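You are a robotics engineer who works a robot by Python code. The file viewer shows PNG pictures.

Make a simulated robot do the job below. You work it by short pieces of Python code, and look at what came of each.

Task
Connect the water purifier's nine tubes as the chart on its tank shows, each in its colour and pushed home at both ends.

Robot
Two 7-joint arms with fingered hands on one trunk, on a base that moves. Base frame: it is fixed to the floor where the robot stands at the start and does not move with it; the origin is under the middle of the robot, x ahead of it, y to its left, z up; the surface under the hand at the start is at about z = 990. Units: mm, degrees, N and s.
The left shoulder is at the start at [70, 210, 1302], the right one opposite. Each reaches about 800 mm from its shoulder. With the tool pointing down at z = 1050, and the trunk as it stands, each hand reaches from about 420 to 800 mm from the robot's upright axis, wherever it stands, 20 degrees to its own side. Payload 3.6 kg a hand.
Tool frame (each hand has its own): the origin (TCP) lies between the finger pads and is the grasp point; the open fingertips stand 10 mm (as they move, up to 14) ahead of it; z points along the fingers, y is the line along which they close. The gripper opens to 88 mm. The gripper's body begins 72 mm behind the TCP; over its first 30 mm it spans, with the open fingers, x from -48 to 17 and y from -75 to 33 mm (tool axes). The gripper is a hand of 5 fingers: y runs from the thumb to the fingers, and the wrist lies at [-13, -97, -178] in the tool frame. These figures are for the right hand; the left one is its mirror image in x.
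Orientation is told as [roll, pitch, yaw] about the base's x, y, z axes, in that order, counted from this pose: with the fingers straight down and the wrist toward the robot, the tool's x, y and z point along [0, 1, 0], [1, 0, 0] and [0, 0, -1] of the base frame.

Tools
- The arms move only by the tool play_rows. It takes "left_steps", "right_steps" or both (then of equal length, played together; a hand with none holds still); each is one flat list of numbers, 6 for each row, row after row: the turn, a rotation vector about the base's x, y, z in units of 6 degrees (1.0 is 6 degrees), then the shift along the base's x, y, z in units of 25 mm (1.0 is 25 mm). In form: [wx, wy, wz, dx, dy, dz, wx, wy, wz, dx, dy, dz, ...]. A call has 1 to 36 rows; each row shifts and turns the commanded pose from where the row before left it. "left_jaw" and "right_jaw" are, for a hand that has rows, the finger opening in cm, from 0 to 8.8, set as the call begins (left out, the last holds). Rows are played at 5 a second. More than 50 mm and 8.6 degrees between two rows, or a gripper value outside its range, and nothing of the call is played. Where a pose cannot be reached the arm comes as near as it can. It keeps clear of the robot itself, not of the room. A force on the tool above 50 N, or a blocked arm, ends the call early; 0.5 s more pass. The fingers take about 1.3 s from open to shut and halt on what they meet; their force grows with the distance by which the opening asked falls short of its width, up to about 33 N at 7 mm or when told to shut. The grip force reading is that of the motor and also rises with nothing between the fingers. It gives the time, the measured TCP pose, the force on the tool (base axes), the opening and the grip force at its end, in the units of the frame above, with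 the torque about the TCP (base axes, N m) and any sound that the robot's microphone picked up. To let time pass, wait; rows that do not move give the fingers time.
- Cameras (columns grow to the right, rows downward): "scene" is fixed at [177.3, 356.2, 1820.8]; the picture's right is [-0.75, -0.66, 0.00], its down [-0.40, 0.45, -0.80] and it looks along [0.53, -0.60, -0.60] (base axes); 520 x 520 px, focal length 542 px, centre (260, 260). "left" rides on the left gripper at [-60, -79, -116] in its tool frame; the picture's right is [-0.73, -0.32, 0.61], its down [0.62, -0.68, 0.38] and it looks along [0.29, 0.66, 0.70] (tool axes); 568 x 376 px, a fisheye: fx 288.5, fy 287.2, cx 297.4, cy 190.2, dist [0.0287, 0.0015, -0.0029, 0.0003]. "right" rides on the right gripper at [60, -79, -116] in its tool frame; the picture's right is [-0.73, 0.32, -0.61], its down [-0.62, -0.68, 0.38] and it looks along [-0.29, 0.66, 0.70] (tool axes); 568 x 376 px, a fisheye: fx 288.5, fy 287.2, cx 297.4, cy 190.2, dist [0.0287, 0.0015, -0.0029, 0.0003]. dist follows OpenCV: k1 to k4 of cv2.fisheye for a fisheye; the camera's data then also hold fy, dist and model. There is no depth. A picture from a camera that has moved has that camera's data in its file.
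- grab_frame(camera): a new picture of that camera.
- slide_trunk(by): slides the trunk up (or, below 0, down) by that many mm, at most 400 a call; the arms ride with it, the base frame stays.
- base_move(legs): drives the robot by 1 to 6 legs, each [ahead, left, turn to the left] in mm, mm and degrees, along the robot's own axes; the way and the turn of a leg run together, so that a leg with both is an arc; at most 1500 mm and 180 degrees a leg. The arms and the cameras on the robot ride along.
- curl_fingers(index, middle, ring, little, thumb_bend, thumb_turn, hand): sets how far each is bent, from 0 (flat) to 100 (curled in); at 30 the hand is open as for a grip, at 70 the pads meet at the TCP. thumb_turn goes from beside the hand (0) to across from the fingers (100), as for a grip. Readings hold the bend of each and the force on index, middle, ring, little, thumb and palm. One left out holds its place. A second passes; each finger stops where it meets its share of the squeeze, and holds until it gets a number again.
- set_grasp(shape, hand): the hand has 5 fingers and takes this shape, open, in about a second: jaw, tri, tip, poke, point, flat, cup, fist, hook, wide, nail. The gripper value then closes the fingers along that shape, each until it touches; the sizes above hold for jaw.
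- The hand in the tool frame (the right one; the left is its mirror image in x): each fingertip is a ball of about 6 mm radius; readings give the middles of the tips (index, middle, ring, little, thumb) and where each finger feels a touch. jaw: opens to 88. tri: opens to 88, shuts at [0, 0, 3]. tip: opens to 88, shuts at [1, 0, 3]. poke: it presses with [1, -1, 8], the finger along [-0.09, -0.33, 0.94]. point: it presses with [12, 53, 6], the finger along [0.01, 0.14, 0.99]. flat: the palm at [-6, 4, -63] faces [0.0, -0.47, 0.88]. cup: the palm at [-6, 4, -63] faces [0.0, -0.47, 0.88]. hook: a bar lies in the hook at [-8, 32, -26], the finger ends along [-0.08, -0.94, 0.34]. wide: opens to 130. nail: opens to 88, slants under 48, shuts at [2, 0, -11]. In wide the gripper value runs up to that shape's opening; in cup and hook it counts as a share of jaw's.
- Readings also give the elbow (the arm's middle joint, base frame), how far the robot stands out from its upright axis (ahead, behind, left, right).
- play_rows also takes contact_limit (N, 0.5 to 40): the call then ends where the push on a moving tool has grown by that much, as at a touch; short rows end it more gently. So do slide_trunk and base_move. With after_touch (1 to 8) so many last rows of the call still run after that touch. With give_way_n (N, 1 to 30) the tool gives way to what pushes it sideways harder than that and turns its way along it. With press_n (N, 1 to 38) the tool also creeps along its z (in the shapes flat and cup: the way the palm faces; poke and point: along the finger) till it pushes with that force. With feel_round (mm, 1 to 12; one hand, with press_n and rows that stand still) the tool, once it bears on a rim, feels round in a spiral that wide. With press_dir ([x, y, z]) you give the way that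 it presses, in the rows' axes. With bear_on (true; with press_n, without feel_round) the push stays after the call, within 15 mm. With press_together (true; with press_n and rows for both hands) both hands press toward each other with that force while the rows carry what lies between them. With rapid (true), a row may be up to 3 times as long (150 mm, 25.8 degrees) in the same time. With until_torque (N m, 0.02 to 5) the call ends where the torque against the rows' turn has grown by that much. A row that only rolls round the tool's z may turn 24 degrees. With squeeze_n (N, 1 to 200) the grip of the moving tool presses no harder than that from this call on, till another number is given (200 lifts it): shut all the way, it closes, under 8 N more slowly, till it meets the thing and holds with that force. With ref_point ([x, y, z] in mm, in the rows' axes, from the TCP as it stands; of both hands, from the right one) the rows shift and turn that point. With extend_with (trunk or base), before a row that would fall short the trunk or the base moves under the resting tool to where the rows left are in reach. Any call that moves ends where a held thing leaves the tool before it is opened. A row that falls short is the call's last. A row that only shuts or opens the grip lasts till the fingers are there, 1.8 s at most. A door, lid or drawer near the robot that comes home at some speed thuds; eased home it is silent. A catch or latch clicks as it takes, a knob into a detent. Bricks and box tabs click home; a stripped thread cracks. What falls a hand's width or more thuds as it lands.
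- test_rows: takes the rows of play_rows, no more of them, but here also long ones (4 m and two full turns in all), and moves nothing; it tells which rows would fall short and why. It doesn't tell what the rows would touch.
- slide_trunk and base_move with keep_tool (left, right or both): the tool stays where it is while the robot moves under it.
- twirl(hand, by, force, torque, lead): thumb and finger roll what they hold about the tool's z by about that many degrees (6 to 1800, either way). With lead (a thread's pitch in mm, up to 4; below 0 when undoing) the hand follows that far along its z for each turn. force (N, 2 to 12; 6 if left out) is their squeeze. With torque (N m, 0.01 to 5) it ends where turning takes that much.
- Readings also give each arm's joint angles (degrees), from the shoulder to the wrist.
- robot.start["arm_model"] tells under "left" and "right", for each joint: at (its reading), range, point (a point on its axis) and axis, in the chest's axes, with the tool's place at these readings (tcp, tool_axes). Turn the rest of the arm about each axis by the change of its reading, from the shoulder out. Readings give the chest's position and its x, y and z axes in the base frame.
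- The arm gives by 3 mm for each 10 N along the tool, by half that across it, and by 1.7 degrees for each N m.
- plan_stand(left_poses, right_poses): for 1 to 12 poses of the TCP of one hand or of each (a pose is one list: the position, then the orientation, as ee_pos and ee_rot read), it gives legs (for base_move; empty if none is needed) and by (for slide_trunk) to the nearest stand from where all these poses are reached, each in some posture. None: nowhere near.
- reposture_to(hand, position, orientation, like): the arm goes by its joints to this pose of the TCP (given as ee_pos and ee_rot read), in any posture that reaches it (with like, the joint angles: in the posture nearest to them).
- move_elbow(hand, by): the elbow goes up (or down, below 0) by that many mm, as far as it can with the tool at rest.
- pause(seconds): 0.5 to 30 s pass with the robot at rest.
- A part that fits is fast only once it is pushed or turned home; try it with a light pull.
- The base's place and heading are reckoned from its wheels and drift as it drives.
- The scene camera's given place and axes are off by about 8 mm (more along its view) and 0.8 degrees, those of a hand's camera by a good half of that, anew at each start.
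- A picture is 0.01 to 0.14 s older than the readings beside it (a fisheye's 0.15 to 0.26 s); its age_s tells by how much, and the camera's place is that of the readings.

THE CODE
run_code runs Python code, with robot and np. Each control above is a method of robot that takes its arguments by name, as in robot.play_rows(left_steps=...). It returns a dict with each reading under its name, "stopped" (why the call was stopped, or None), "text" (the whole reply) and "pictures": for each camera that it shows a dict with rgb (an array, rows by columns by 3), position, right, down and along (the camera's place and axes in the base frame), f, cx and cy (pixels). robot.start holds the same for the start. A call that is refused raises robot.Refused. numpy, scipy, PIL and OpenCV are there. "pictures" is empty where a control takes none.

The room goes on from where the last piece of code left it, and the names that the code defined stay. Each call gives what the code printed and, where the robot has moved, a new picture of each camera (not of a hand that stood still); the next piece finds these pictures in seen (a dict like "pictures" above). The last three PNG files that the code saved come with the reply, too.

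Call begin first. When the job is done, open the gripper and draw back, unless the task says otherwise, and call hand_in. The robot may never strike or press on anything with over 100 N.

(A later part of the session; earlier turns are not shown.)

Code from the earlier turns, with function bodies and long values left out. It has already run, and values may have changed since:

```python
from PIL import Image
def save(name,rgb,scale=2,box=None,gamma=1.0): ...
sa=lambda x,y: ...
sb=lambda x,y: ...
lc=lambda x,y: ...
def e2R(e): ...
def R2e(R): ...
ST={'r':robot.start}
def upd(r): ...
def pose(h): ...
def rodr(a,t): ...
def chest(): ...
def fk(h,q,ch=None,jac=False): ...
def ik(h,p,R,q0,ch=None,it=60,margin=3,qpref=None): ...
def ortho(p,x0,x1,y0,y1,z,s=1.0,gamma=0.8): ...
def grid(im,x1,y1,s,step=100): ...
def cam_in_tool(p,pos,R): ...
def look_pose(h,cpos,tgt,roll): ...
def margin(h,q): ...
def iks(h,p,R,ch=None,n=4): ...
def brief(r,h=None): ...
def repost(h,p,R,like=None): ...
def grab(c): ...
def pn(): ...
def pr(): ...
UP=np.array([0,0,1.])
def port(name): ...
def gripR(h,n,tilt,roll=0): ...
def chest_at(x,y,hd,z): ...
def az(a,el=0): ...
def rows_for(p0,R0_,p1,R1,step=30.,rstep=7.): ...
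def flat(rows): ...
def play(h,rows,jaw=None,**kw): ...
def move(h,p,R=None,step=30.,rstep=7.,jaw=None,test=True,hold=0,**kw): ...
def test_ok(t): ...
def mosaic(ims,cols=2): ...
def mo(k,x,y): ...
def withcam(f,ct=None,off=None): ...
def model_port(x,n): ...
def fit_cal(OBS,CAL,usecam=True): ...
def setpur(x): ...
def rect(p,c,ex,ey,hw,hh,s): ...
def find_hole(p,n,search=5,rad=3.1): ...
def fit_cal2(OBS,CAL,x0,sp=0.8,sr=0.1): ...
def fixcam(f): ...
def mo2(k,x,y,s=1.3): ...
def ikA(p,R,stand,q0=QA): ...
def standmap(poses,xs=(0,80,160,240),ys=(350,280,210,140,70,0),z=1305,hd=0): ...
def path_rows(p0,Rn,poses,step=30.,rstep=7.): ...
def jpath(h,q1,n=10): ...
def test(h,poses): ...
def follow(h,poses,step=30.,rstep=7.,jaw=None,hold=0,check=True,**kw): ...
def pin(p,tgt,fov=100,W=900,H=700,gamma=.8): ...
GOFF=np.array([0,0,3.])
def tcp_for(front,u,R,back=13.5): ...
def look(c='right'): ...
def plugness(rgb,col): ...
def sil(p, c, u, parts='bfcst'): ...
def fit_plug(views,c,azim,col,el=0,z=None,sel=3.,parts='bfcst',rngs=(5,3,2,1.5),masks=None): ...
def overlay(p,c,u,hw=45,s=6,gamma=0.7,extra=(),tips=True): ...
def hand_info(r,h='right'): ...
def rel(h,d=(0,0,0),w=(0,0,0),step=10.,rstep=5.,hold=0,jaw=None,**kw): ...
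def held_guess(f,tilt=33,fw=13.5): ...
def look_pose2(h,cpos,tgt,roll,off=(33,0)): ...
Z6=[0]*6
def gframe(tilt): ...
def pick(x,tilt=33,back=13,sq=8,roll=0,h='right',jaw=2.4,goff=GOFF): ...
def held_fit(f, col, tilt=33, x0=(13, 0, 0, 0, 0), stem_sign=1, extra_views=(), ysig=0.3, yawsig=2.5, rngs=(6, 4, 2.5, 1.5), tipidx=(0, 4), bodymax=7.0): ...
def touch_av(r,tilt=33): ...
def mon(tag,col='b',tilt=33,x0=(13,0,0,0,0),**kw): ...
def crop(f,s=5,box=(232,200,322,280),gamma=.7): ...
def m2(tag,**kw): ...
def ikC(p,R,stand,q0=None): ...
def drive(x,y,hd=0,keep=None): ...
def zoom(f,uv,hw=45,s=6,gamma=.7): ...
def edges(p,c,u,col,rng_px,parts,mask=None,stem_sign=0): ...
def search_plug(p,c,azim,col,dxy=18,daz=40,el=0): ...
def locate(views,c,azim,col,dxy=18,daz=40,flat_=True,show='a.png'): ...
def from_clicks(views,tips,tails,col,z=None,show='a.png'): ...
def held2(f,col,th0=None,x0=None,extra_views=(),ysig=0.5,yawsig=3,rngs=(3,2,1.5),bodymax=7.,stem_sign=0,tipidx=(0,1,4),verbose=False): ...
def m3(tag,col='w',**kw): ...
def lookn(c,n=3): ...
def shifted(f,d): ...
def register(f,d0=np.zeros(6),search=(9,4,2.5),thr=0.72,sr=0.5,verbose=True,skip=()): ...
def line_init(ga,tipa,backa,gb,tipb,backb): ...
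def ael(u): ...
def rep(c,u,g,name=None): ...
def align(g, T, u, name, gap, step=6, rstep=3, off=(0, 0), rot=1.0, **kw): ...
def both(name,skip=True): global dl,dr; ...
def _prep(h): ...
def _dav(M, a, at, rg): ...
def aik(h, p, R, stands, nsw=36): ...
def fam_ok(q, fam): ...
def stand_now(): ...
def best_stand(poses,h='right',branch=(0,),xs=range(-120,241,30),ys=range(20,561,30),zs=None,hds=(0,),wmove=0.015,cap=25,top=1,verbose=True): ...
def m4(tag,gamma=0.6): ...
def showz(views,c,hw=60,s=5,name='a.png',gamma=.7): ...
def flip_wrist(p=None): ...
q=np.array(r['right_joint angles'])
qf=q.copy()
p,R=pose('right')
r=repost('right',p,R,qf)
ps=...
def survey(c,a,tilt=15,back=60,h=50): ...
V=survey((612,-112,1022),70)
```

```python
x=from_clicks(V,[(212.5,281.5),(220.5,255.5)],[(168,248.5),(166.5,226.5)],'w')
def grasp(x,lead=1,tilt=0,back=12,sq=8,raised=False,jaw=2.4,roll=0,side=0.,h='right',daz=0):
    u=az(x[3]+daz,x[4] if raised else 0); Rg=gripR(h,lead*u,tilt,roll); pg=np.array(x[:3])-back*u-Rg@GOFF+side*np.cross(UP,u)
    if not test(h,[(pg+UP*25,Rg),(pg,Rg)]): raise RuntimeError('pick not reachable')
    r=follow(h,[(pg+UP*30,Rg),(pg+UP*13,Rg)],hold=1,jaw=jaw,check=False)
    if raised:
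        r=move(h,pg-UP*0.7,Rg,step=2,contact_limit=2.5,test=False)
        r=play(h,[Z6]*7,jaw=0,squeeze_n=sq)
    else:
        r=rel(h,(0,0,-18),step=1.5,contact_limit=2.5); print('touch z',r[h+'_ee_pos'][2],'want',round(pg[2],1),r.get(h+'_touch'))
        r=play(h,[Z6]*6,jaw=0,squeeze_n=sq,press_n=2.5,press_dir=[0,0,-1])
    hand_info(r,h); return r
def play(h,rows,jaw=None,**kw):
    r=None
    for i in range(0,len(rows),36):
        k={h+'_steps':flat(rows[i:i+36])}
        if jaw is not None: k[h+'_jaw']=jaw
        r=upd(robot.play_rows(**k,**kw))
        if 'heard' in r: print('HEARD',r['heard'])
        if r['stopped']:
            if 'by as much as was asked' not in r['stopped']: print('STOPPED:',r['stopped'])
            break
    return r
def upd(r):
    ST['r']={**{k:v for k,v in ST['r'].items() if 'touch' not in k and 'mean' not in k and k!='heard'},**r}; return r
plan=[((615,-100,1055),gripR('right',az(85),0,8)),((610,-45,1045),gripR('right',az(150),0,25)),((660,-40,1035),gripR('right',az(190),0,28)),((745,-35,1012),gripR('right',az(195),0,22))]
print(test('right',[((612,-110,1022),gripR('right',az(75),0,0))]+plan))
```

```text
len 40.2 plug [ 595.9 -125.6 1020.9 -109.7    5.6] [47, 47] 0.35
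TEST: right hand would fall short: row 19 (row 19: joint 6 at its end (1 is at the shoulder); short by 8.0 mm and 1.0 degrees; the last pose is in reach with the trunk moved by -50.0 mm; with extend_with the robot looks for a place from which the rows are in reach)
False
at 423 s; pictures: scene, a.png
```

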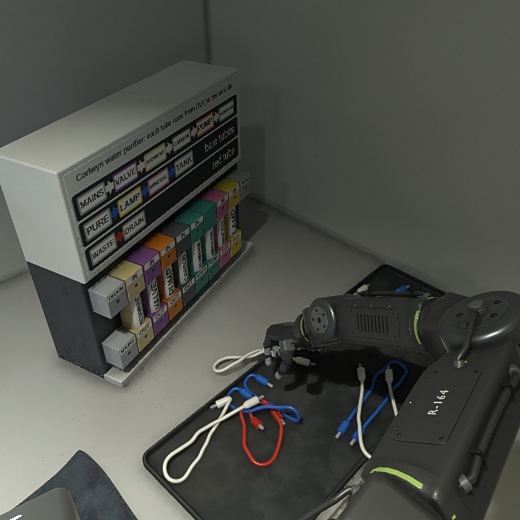

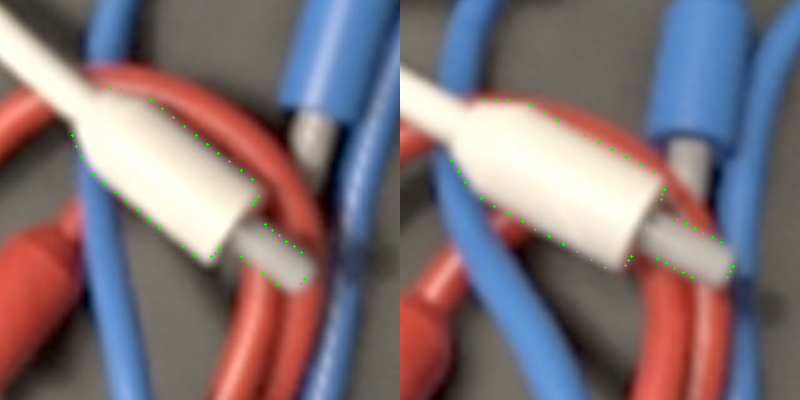

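```python
plan=[((600,-105,1055),gripR('right',az(85),0,8)),((605,-50,1045),gripR('right',az(150),0,25)),((650,-42,1035),gripR('right',az(185),0,32)),((730,-38,1014),gripR('right',az(190),0,32))]
assert test('right',[((600,-114,1022),gripR('right',az(70),0,0))]+plan)
r=grasp(x,lead=-1,raised=True); f1=look()
r=follow('right',plan,step=25,rstep=8,check=False); hand_info(r); f2=look()
r=play('right',[Z6]*3,jaw=2.2)
r=rel('right',(0,0,60),step=20,hold=1); f3=look()
save('a.png',mosaic([f['rgb'] for f in (f1,f2,f3)],2),1.2,None,.8)
```

```text
pos [599.8, -114.3, 1022.0] rot [-5.9, 0.2, -19.8] F [-0.12, 0.13, 0.93] M [0.04, -0.03, 0.02] open 0.0 grip 4.2 ff [0.0, 0.1, 0.0, 0.0, 0.1, 0.1] tips [[0.8, 3.8, 3.6], [-7.4, -2.9, -45.4], [0.3, -3.8, 2.2]] stop None []
STOPPED: stopped in row 3 (right hand): the held thing left the tool; the commanded pose is now the measured one
pos [598.9, -110.8, 1034.0] rot [-3.9, 3.9, -13.5] F [0.6, -0.3, 0.5] M [0.0, -0.02, -0.01] open 0.0 grip 6.3 ff [0.0, 0.0, 0.0, 0.1, 0.0, 0.0] tips [[0.8, 3.8, 3.6], [-6.9, -2.0, -48.2], [-1.0, -4.6, 3.0]] stop stopped in row 3 (right hand): the held thing left the tool; the commanded pose is now the measured one []
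at 434 s; pictures: scene, right, a.png
```

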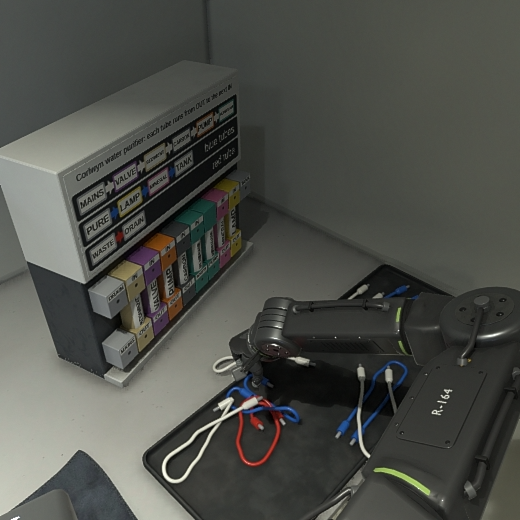

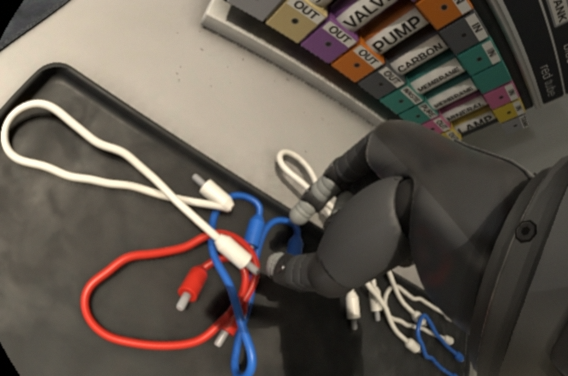

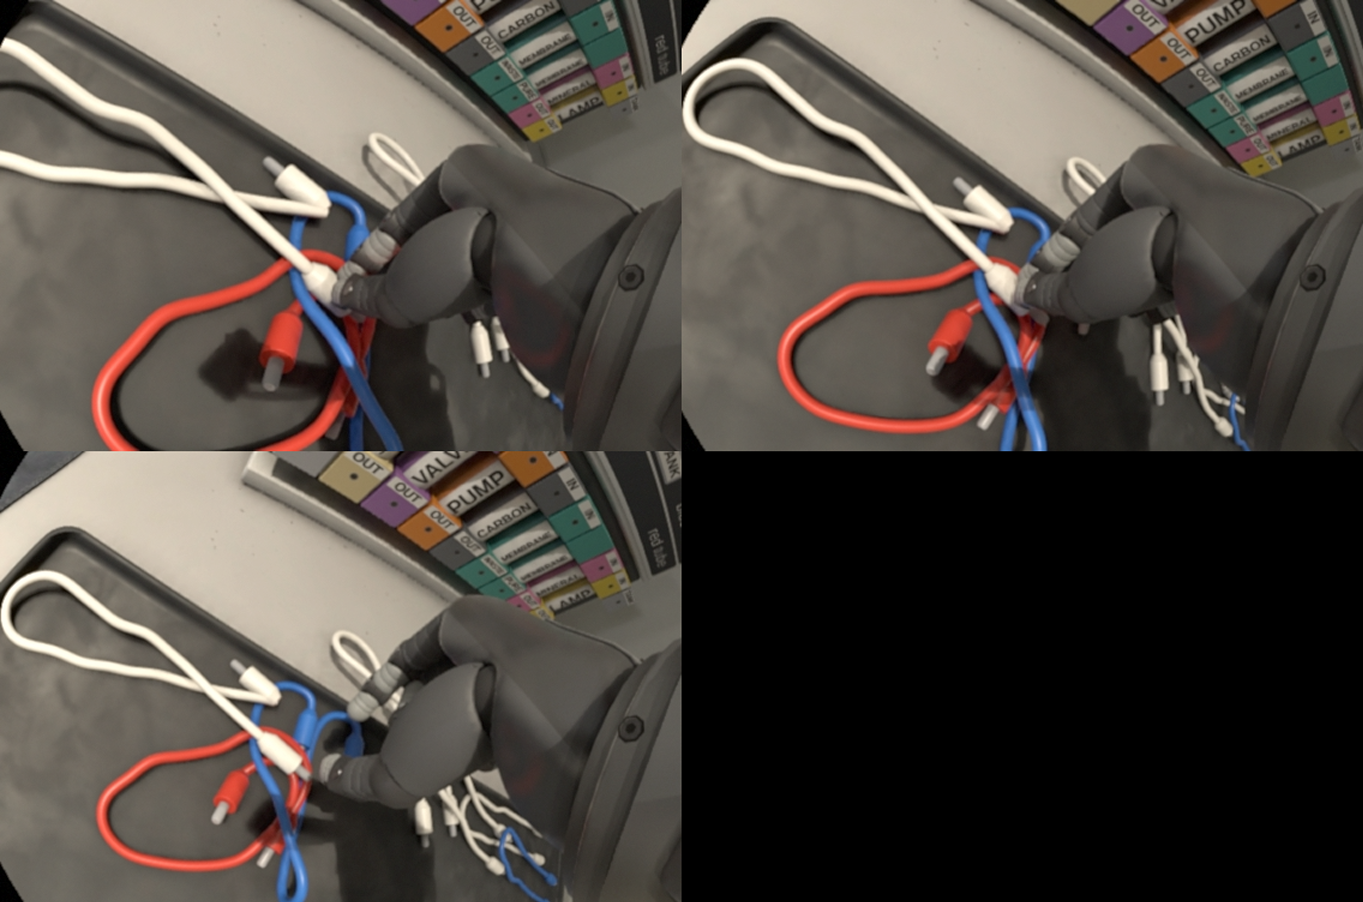

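```python
V=survey((600,-114,1018),70)
x,n,e=fit_plug(V,x[:3]-UP*2,x[3],'w',el=x[4],sel=25,rngs=(8,5,3,2,1.5)); print(x,n,e)
Image.fromarray(mosaic([overlay(f,x[:3],az(x[3],x[4]),hw=45,s=5) for f in V])).save('a.png')
```

```text
[ 597.04 -123.68 1017.31 -109.47    5.04] [47, 47] 0.3276063195886505
at 438 s; pictures: scene, right, a.png
```

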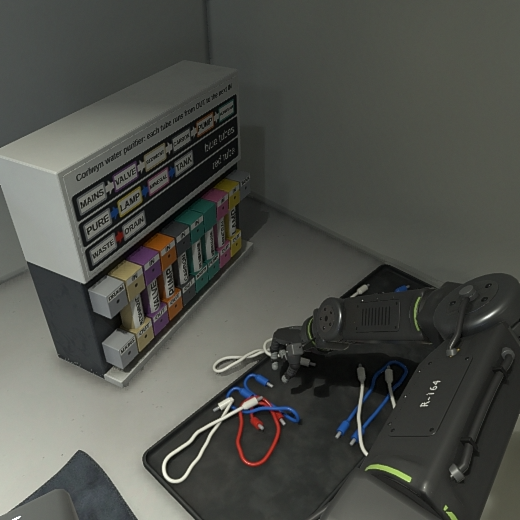

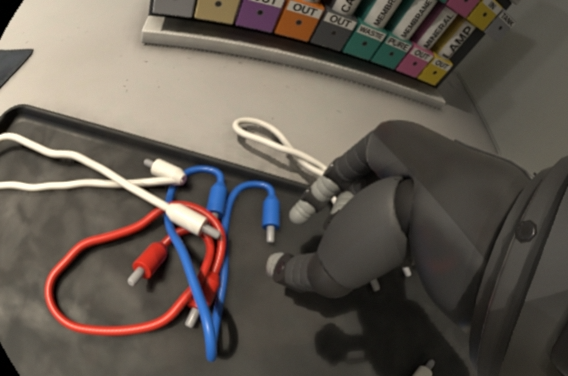

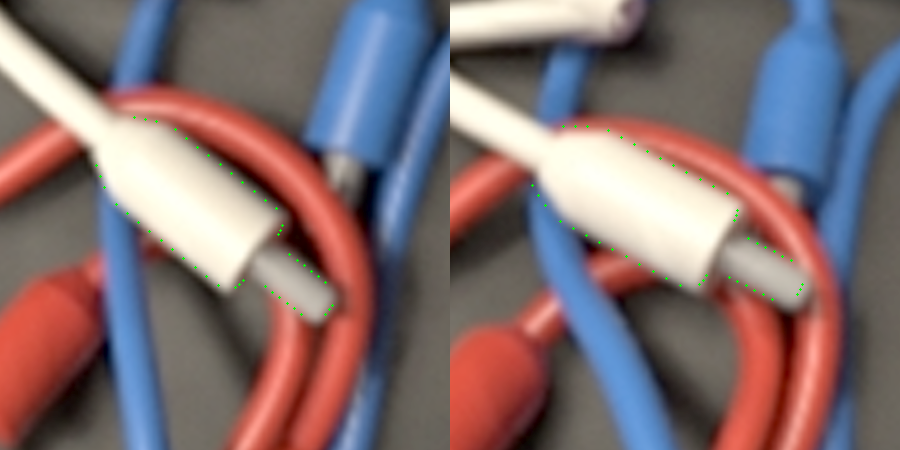

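```python
EST={}
def est_update(h,r,d=None):
    z=np.array(r[h+'_ee_pos'],float)
    if d is None or h not in EST: EST[h]=[z,0.7]; return
    p,Pv=EST[h]; p=p+d; Pv=Pv+(0.12+0.004*np.linalg.norm(d))**2
    if np.abs(z-p).max()>3.5: EST[h]=[z,0.7]; return
    if np.linalg.norm(d)>1e-6:
        K=Pv/(Pv+0.7); p=p+K*(z-p); Pv*=1-K
    EST[h]=[p,Pv]
def upd(r,h=None,d=None):
    ST['r']={**{k:v for k,v in ST['r'].items() if 'touch' not in k and 'mean' not in k and k!='heard'},**r}
    for hh in ('left','right'):
        if h is None: est_update(hh,r)
        else: est_update(hh,r,d if hh==h else np.zeros(3))
    return r
def pose(h):
    r=ST['r']; return (EST[h][0].copy() if h in EST else np.array(r[h+'_ee_pos'],float)), e2R(r[h+'_ee_rot'])
def play(h,rows,jaw=None,**kw):
    r=None
    for i in range(0,len(rows),36):
        k={h+'_steps':flat(rows[i:i+36])}
        if jaw is not None: k[h+'_jaw']=jaw
        r=robot.play_rows(**k,**kw)
        exact=not r['stopped'] and not any(a in kw for a in ('press_n','give_way_n','ref_point','extend_with'))
        upd(r,h,np.sum(rows[i:i+36],0)[3:]*25 if exact else None)
        if 'heard' in r: print('HEARD',r['heard'])
        if r['stopped']:
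            if 'by as much as was asked' not in r['stopped']: print('STOPPED:',r['stopped'])
            break
    return r
xd=x.copy(); xd[2]-=2.5
r=grasp(xd,lead=-1,raised=True,back=10); f1=look()
if r['right_finger forces'][4]>1.5:
    r=follow('right',plan,step=25,rstep=8,check=False); hand_info(r); f2=look()
    r=play('right',[Z6]*3,jaw=2.2)
    r=rel('right',(0,0,60),step=20,hold=1); f3=look()
    save('a.png',mosaic([f['rgb'] for f in (f1,f2,f3)],2),1.2,None,.8)
```

```text
pos [601.4, -115.7, 1019.4] rot [-5.2, -0.2, -19.1] F [-0.09, -0.38, 3.16] M [0.04, -0.01, 0.0] open 0.1 grip 4.6 ff [0.1, 0.1, 0.1, 0.0, 0.0, 0.0] tips [[2.1, -1.9, 3.0], [-6.6, -3.1, -44.8], [-1.2, -9.3, 2.7]] stop None []
at 446 s; pictures: scene, right
```

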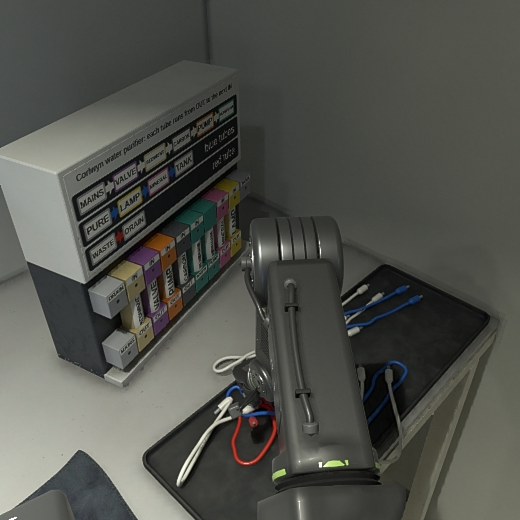

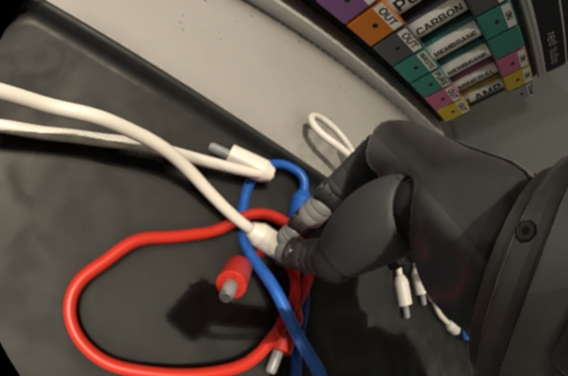

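```python
brief(ST['r'],'right')
r=play('right',[Z6]*3,jaw=2.6)
r=rel('right',(0,0,60),step=15); 
r=upd(robot.move_elbow(hand='right',by=-150)); brief(r,'right')
V=survey((615,-30,1040),70,back=75); 
Image.fromarray(mosaic([grid(ortho(f,500,720,-180,120,1012,2.4),720,120,2.4,50) for f in V])).save('a.png'); brief(ST['r'],'right')
```

```text
right pos [601.4, -115.7, 1019.4] rot [-5.2, -0.2, -19.1] F [0.9, -1.1, 4.1] open 0.1 grip 4.6 q [-60.5, 139.5, -19.8, 99.0, 153.7, 25.5, 0.2] elbow [439.3, -15.3, 1479.4]
stopped None base [162.5, 400.4, -0.5] out [482.0, 267.0, 562.0, 566.0] chest [163.9, 402.1, 1388.5]
right pos [601.7, -115.0, 1078.9] rot [-5.2, -0.2, -19.1] F [-0.6, -0.4, -0.4] open 25.5 grip 0.0 q [-47.6, 142.1, -26.4, 105.1, 152.1, 20.9, 0.6] elbow [422.9, -8.3, 1525.9]
stopped None base [162.5, 400.4, -0.5] out [484.0, 267.0, 562.0, 565.0] chest [164.3, 401.8, 1388.4]
right pos [589.1, -101.1, 1088.7] rot [15.1, 1.8, -20.2] F [0.0, 0.3, -0.5] open 25.8 grip 0.1 q [-21.2, 113.9, -28.5, 101.7, 132.1, -0.4, 3.9] elbow [292.6, -94.8, 1484.0]
stopped None base [162.5, 400.4, -0.5] out [469.0, 267.0, 561.0, 584.0] chest [163.0, 401.9, 1389.8]
at 453 s; pictures: scene, right, a.png
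```

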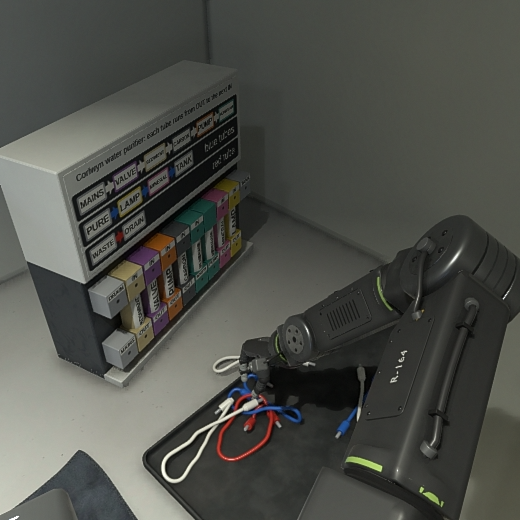

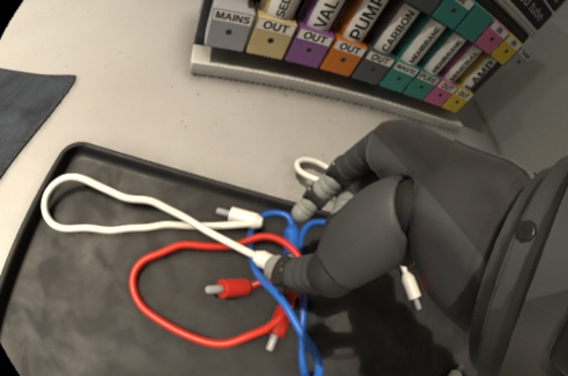

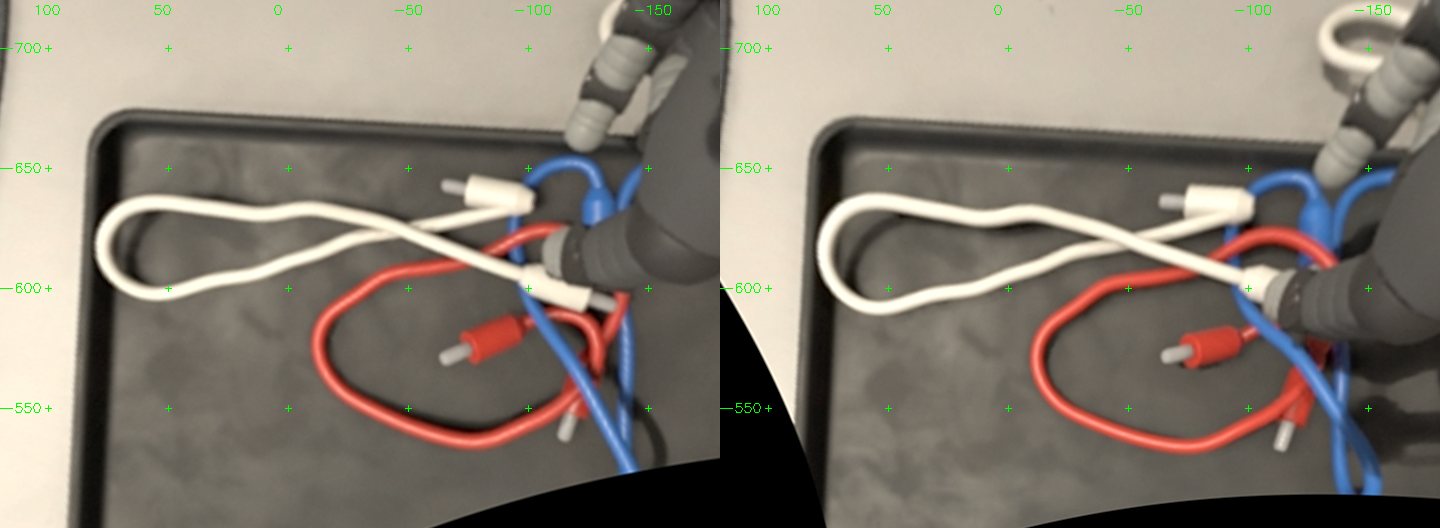

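```python
def best_stand(poses,h='right',branch=(1,),xs=range(-120,241,20),ys=range(0,421,20),zs=None,hds=(0,),wmove=0.015,cap=22,top=1,verbose=True,q2max=75):
    s0=stand_now(); zs=zs or (s0[3],)
    st=np.array([(x,y,hd,z) for x in xs for y in ys for z in zs for hd in hds]+[s0],float); tot=np.full(len(st),99.); qq=[]
    for p,R in poses:
        q,M,el=aik(h,p,R,st,48); M=M[:,:,list(branch)].copy(); q=q[:,:,list(branch)]
        bad=(el[...,1]<-540)|(el[...,2]<1150); M[bad]=-50; M[(q[...,2]>-20)|(q[...,1]<12)|(q[...,1]>q2max)]=-50
        Mf=M.reshape(len(st),-1); j=Mf.argmax(1); tot=np.minimum(tot,Mf.max(1)); qq.append(q.reshape(len(st),-1,7)[np.arange(len(st)),j])
    sc=np.minimum(tot,cap)-wmove*np.linalg.norm((st-s0)[:,[0,1,3]],axis=1)+0.02*tot; o=np.argsort(-sc)[:top]
    if verbose:
        for j in o: print('stand',st[j].round(),'margin',round(tot[j]),'(now',round(tot[-1]),')',[a[j].round().astype(int).tolist() for a in qq])
    ST['qq']=[a[o[0]] for a in qq]
    return st[o[0]]
plan=[((630,-10,1050),gripR('right',az(90),0,8)),((610,-10,1045),gripR('right',az(150),0,22)),((600,0,1030),gripR('right',az(185),0,28)),((625,0,1018),gripR('right',az(190),0,28))]
s=best_stand([((632,-10,1010),gripR('right',az(85),0,0))]+plan)
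r=move('right',(640,-60,1180),gripR('right',az(85),10,5))
drive(*s[:3])
p=np.array([630,-70,1100.]); R=gripR('right',az(85),10,5)
q,ep,er,pts=ik('right',p,R,ST['qq'][0]); print(q,pts[3]); r=repost('right',p,R,q); brief(r,'right')
upd(robot.set_grasp(shape='tri',hand='right')); play('right',[Z6]*4,jaw=2.2)
V=survey((632,-10,1013),85,back=50)
Image.fromarray(mosaic([grid(ortho(f,540,700,-130,110,1012,3),700,110,3,20) for f in V])).save('a.png')
```

```text
stand [ 160.  380.    0. 1390.] margin 23 (now 22 ) [[22, 74, -49, 105, 38, -41, 51], [26, 75, -43, 105, 57, -52, 32], [90, 70, -116, 92, 101, -52, -44], [88, 66, -117, 94, 97, -58, -71], [91, 60, -124, 87, 103, -55, -80]]
base [157.5, 383.4, 0.1] None
[ 28.67  87.26 -45.97  98.55  83.47 -40.01  20.74] [ 266.63 -131.81 1367.09]
right pos [629.3, -69.4, 1099.7] rot [10.2, 5.2, -5.2] F [-0.2, 0.5, 0.3] open 25.8 grip 0.1 q [17.4, 86.2, -34.6, 98.4, 82.4, -40.4, 20.9] elbow [262.2, -130.8, 1369.1]
stopped None base [157.5, 383.5, 0.1] out [512.0, 267.0, 562.0, 573.0] chest [161.5, 382.2, 1395.5]
at 464 s; pictures: scene, right, left, a.png
```

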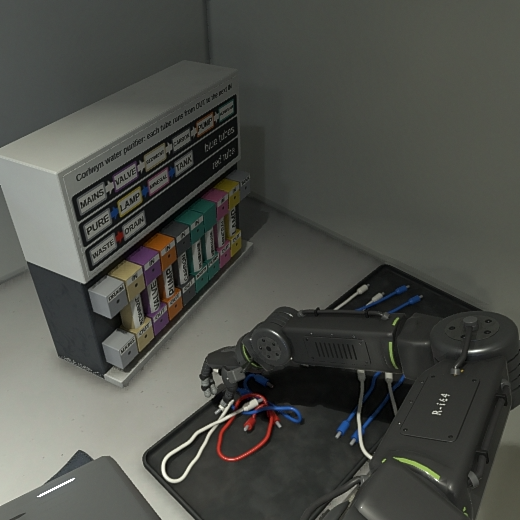

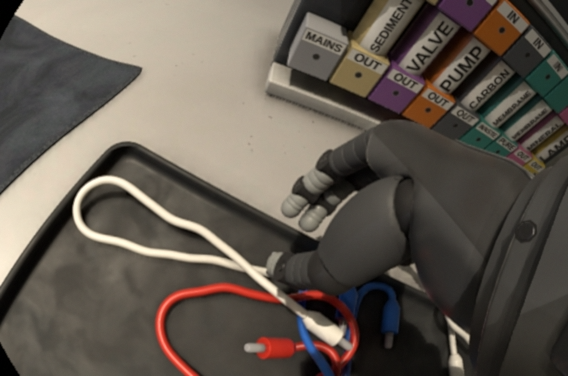

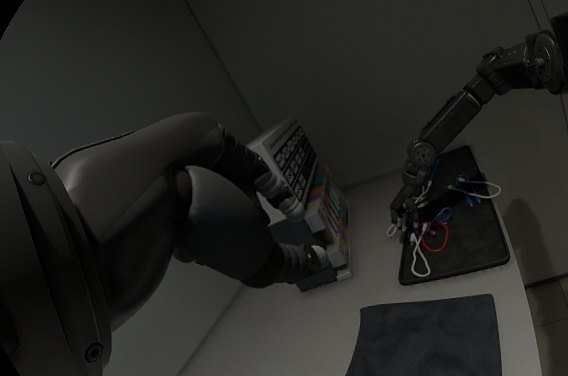

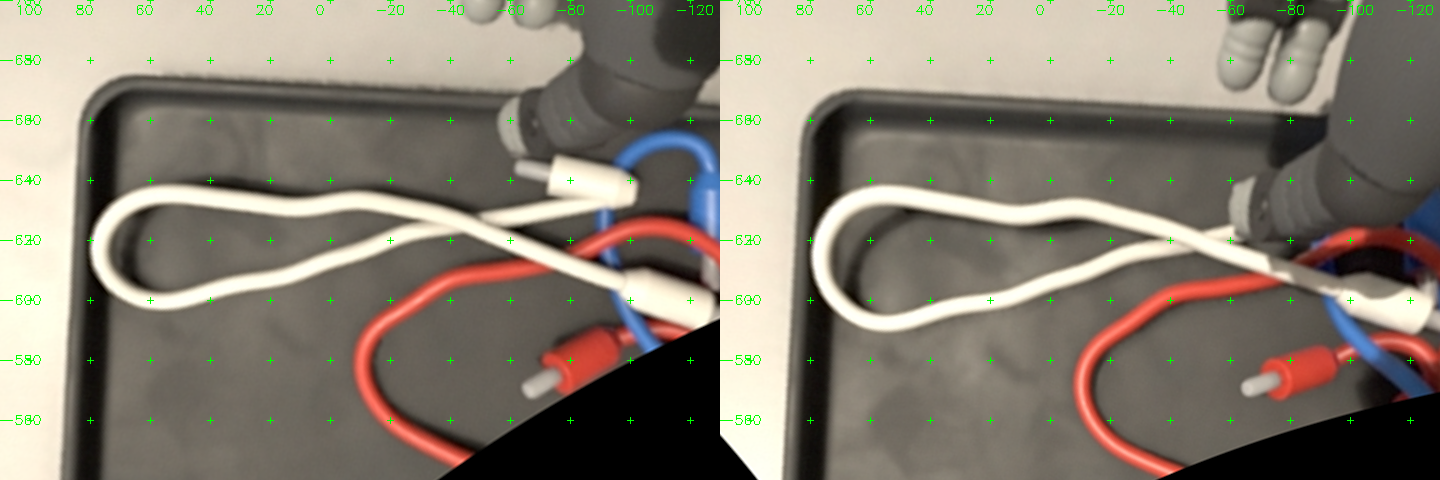

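```python
Rg=gripR('right',az(88),0,0)
r=move('right',(633,6,1035),Rg,jaw=1.5,hold=1)
r=move('right',(633,6,1007),Rg,step=2,contact_limit=2.5); hand_info(r)
r=play('right',[Z6]*6,jaw=0,squeeze_n=7); hand_info(r); f1=look()
r=rel('right',(0,0,40),step=10); hand_info(r); f2=look()
save('a.png',mosaic([f['rgb'] for f in (f1,f2)],2),1.2,None,.8)
```

```text
pos [633.7, 6.7, 1007.0] rot [0.2, 0.0, -2.0] F [0.5, -0.1, -1.1] M [0.01, 0.01, 0.0] open 13.7 grip 0.3 ff [0.0, 0.0, 0.1, 0.1, 0.0, 0.1] tips [[8.4, 13.2, 3.6], [-6.6, 13.8, 2.8], [-0.5, -13.9, 2.7]] stop None []
pos [633.7, 6.6, 1007.0] rot [0.2, 0.1, -2.0] F [0.05, 0.07, 0.16] M [-0.03, 0.0, 0.02] open 0.1 grip 6.8 ff [0.0, 0.0, 0.0, 0.0, 0.0, 0.1] tips [[8.0, 3.7, 4.2], [-7.2, 5.3, 4.9], [-0.1, -6.7, 4.0]] stop None []
pos [634.6, 5.8, 1047.8] rot [-0.1, 0.3, -1.6] F [0.6, 0.4, -0.5] M [0.03, 0.02, -0.02] open 0.1 grip 6.6 ff [0.1, 0.1, 0.0, 0.0, 0.1, 0.1] tips [[8.9, 4.0, 3.8], [-7.2, 5.3, 4.9], [-0.1, -6.7, 4.0]] stop None []
at 473 s; pictures: scene, right, a.png
```

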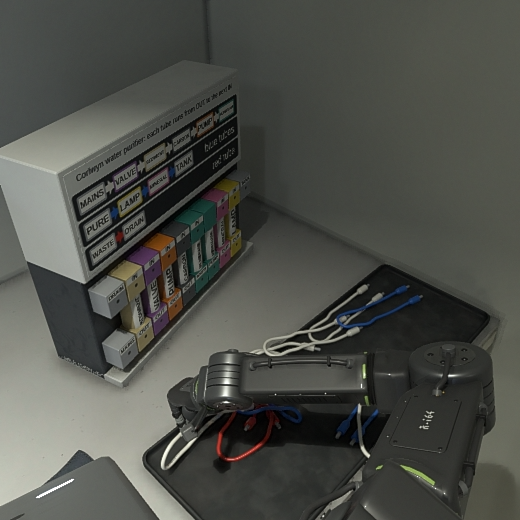

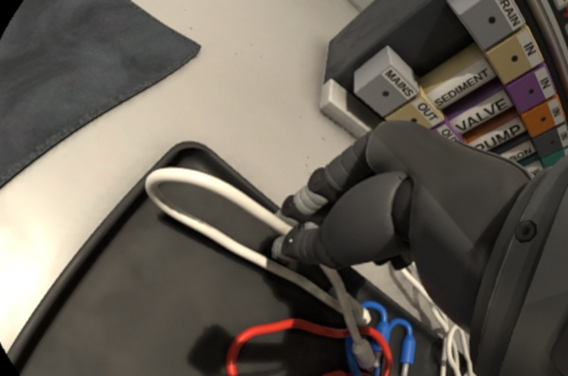

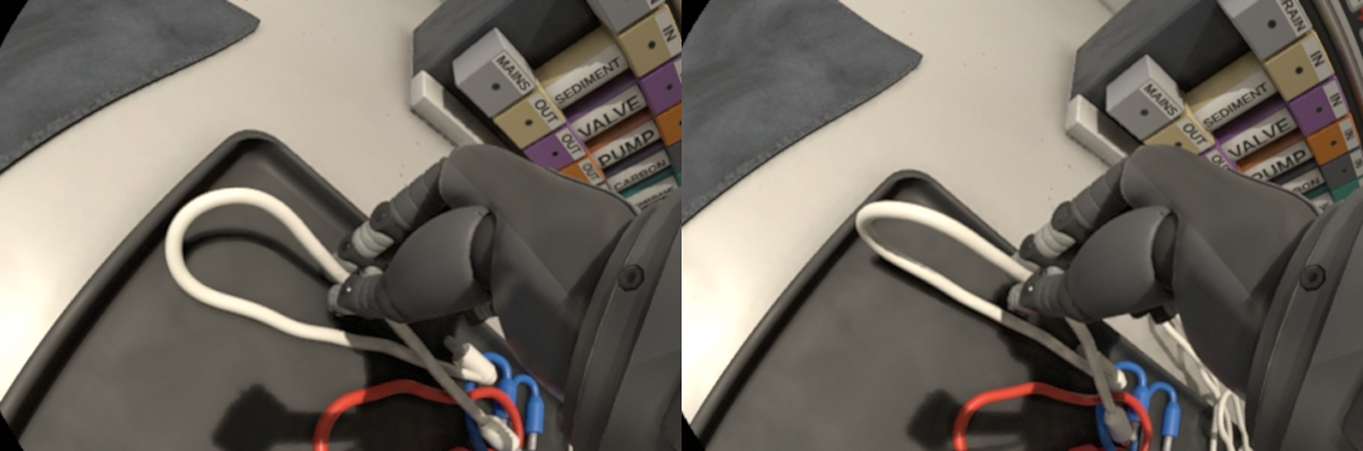

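```python
r=follow('right',[((625,25,1090),gripR('right',az(110),0,12)),((590,25,1090),gripR('right',az(160),0,22)),((560,15,1065),gripR('right',az(185),0,25))],step=15,rstep=6,hold=2); hand_info(r); brief(r,'right')
save('a.png',grab('scene')['rgb'],4,(110,340,330,520),.8)
```

```text
pos [560.6, 13.9, 1065.4] rot [0.0, 24.8, 95.0] F [-0.44, -0.43, -0.03] M [-0.01, -0.01, 0.01] open 0.1 grip 6.9 ff [0.0, 0.0, 0.0, 0.1, 0.1, 0.0] tips [[8.9, 4.0, 3.8], [-7.2, 5.3, 4.9], [1.4, -7.1, 4.0]] stop None []
right pos [560.6, 13.9, 1065.4] rot [0.0, 24.8, 95.0] F [-1.4, -0.2, -0.1] open 0.1 grip 6.9 q [39.7, 75.0, -53.9, 107.6, 86.1, -76.1, -67.1] elbow [308.1, -117.1, 1322.5]
stopped None base [157.5, 383.5, 0.1] out [463.0, 267.0, 562.0, 570.0] chest [161.1, 383.7, 1388.8]
at 479 s; pictures: scene, right, a.png
```

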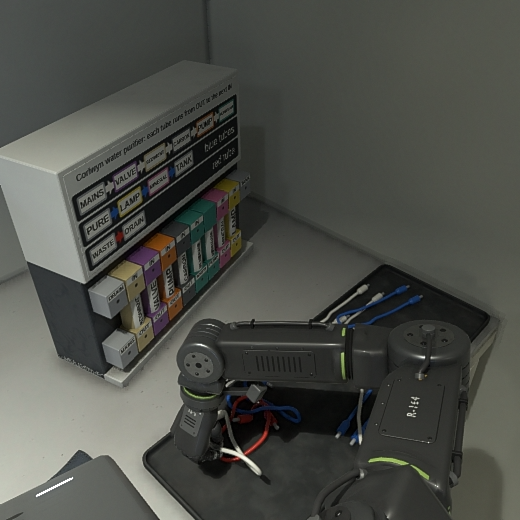

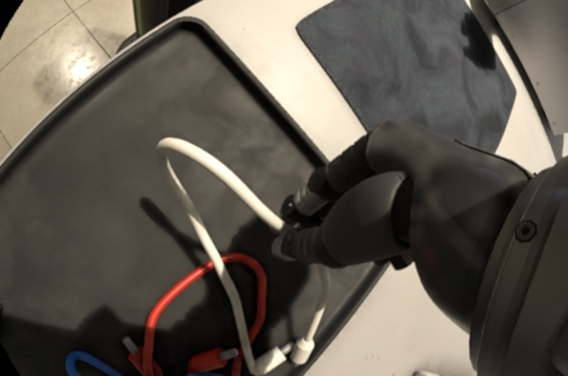

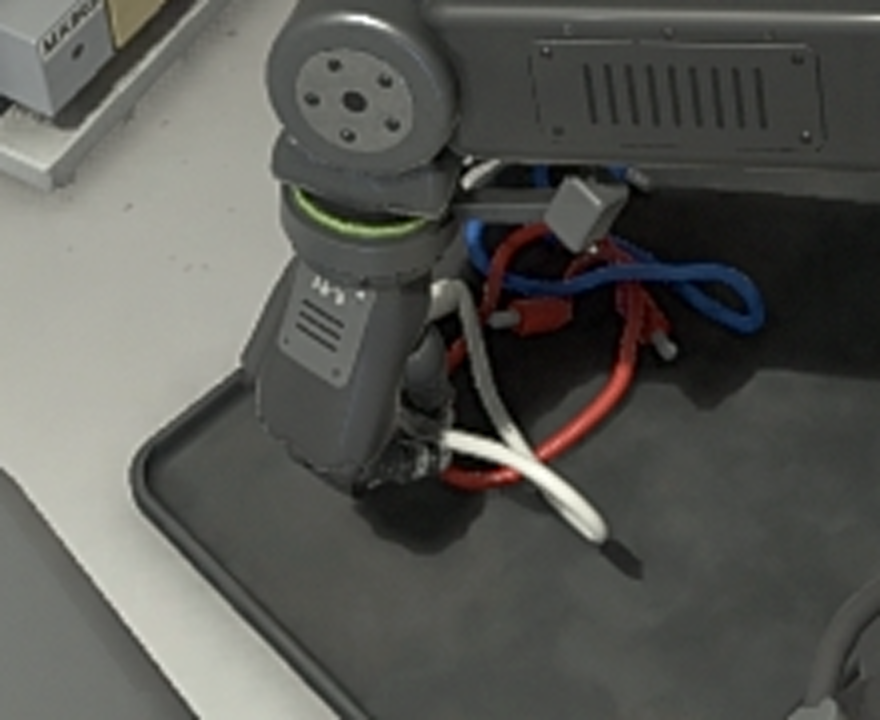

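```python
r=drive(80,340,0,keep='right')
r=follow('right',[((525,45,1045),gripR('right',az(175),0,15)),((515,50,1017),gripR('right',az(170),0,10))],step=10,rstep=6,hold=1); hand_info(r)
r=play('right',[Z6]*4,jaw=3.0)
r=rel('right',(0,0,70),step=10)
r=move('right',(540,-80,1120),gripR('right',az(80),15,10),hold=2); f=look()
Image.fromarray(grid(ortho(f,380,720,-200,130,1000,2.6),720,130,2.6,50)).save('a.png')
```

```text
base [78.3, 341.7, 0.3] None
pos [515.3, 50.3, 1016.3] rot [0.2, 9.8, 79.8] F [0.6, -0.1, -1.1] M [0.02, -0.01, -0.01] open 0.1 grip 6.6 ff [0.1, 0.1, 0.0, 0.0, 0.0, 0.1] tips [[8.9, 4.0, 3.8], [-7.1, 4.3, 3.8], [1.4, -7.1, 4.0]] stop None []
at 491 s; pictures: scene, right, left, a.png
```

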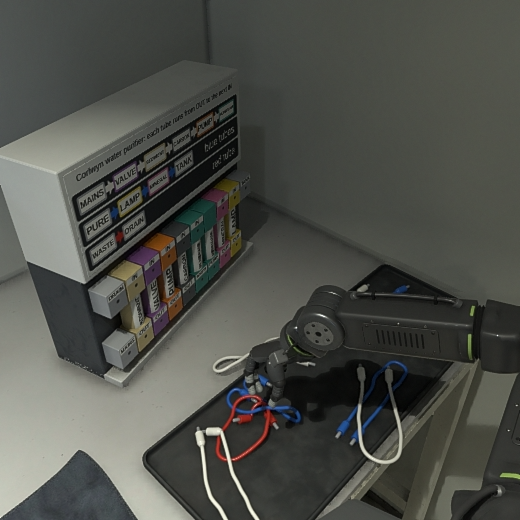

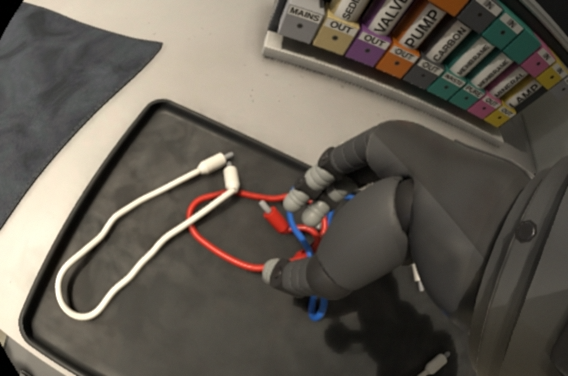

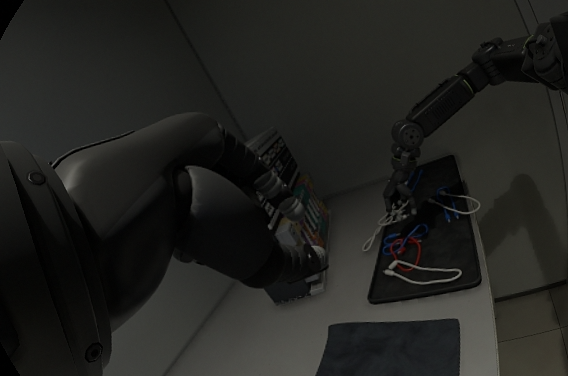

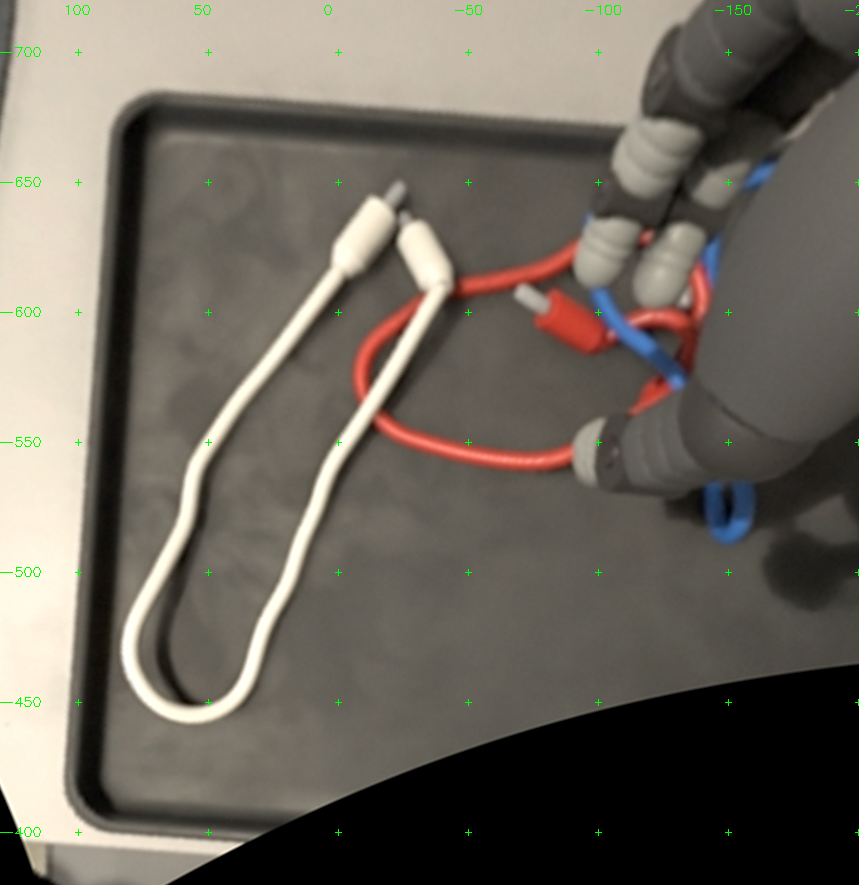

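```python
upd(robot.set_grasp(shape='tip',hand='right')); play('right',[Z6]*4,jaw=2.2)
plan=[((630,-5,1035),gripR('right',az(155),0,10)),((670,-15,1035),gripR('right',az(180),0,28)),((735,-38,1014),gripR('right',az(190),0,32))]
s=best_stand([((630,-10,1005),gripR('right',az(147),0,0))]+plan); drive(*s[:3])
u=az(147)
r=move('right',np.array([632,-10,1002])-55*u+UP*55,gripR('right',u,10,8),hold=2); f=look()
x=locate([f],[641,-16,1002],-33,'w',dxy=9,daz=16)
```

```text
stand [ 180.  320.    0. 1388.] margin 22 (now -50 ) [[62, 74, -94, 94, 115, -33, -59], [73, 71, -98, 97, 103, -46, -49], [89, 55, -117, 86, 101, -58, -64], [86, 41, -121, 62, 111, -59, -86]]
base [180.6, 316.8, -0.4] None
plug [ 631.5  -15.7 1002.   -35.5   -0. ] score 38 [47] 0.26
at 499 s; pictures: scene, right, left, a.png
```

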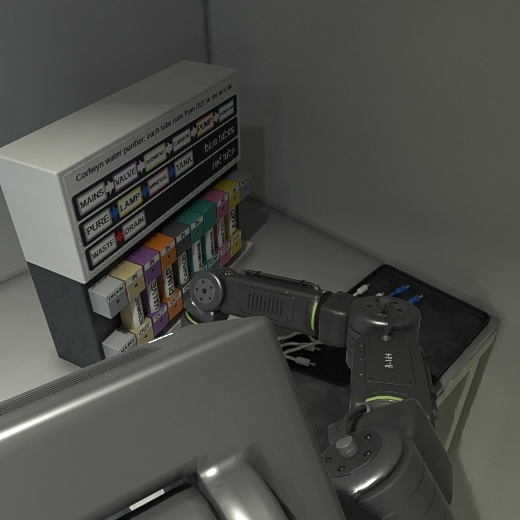

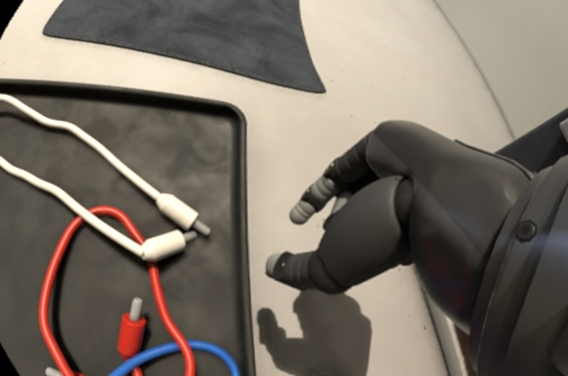

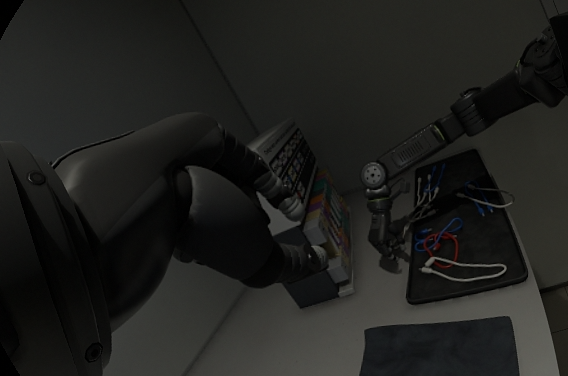

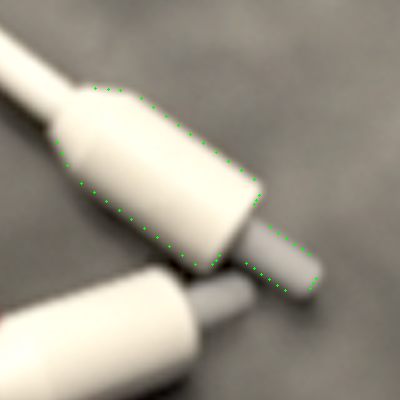

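```python
r=grasp(x,lead=-1,back=16,jaw=2.1,side=1.0); f1=look()
if r['right_finger forces'][4]>1.5:
    r=follow('right',[(pose('right')[0]+UP*25,pose('right')[1])]+plan[1:],step=25,rstep=8,check=False); hand_info(r); f2=look()
    r=play('right',[Z6]*3,jaw=2.2)
    r=rel('right',(0,0,60),step=20,hold=1); f3=look()
    save('a.png',mosaic([f['rgb'] for f in (f1,f2)],2),1.2,None,.8)
```

```text
touch z 1005.4 want 1005.0 None
pos [620.1, -2.8, 1005.2] rot [0.0, 0.1, 54.6] F [0.92, -0.06, 2.46] M [0.02, -0.02, -0.01] open 8.0 grip 8.1 ff [9.8, 0.0, 0.1, 0.1, 7.5, 0.1] tips [[0.0, 9.2, 4.1], [-6.2, -2.1, -50.4], [0.2, -11.5, 3.0]] stop None [('right_touch', [[1.2, 8.2, 4.2], None, None, None, [0.6, -6.7, 2.7]])]
pos [735.8, -39.9, 1013.2] rot [0.1, 32.0, 100.2] F [-0.7, -0.3, -0.8] M [0.0, -0.02, -0.03] open 8.3 grip 7.9 ff [8.7, 0.1, 0.0, 0.1, 8.1, 0.0] tips [[0.3, 9.7, 2.9], [-6.2, -2.1, -50.4], [0.1, -11.1, 2.1]] stop None [('right_touch', [[0.7, 7.0, 3.0], None, None, None, [-0.3, -5.7, 2.4]])]
at 512 s; pictures: scene, right, a.png
```

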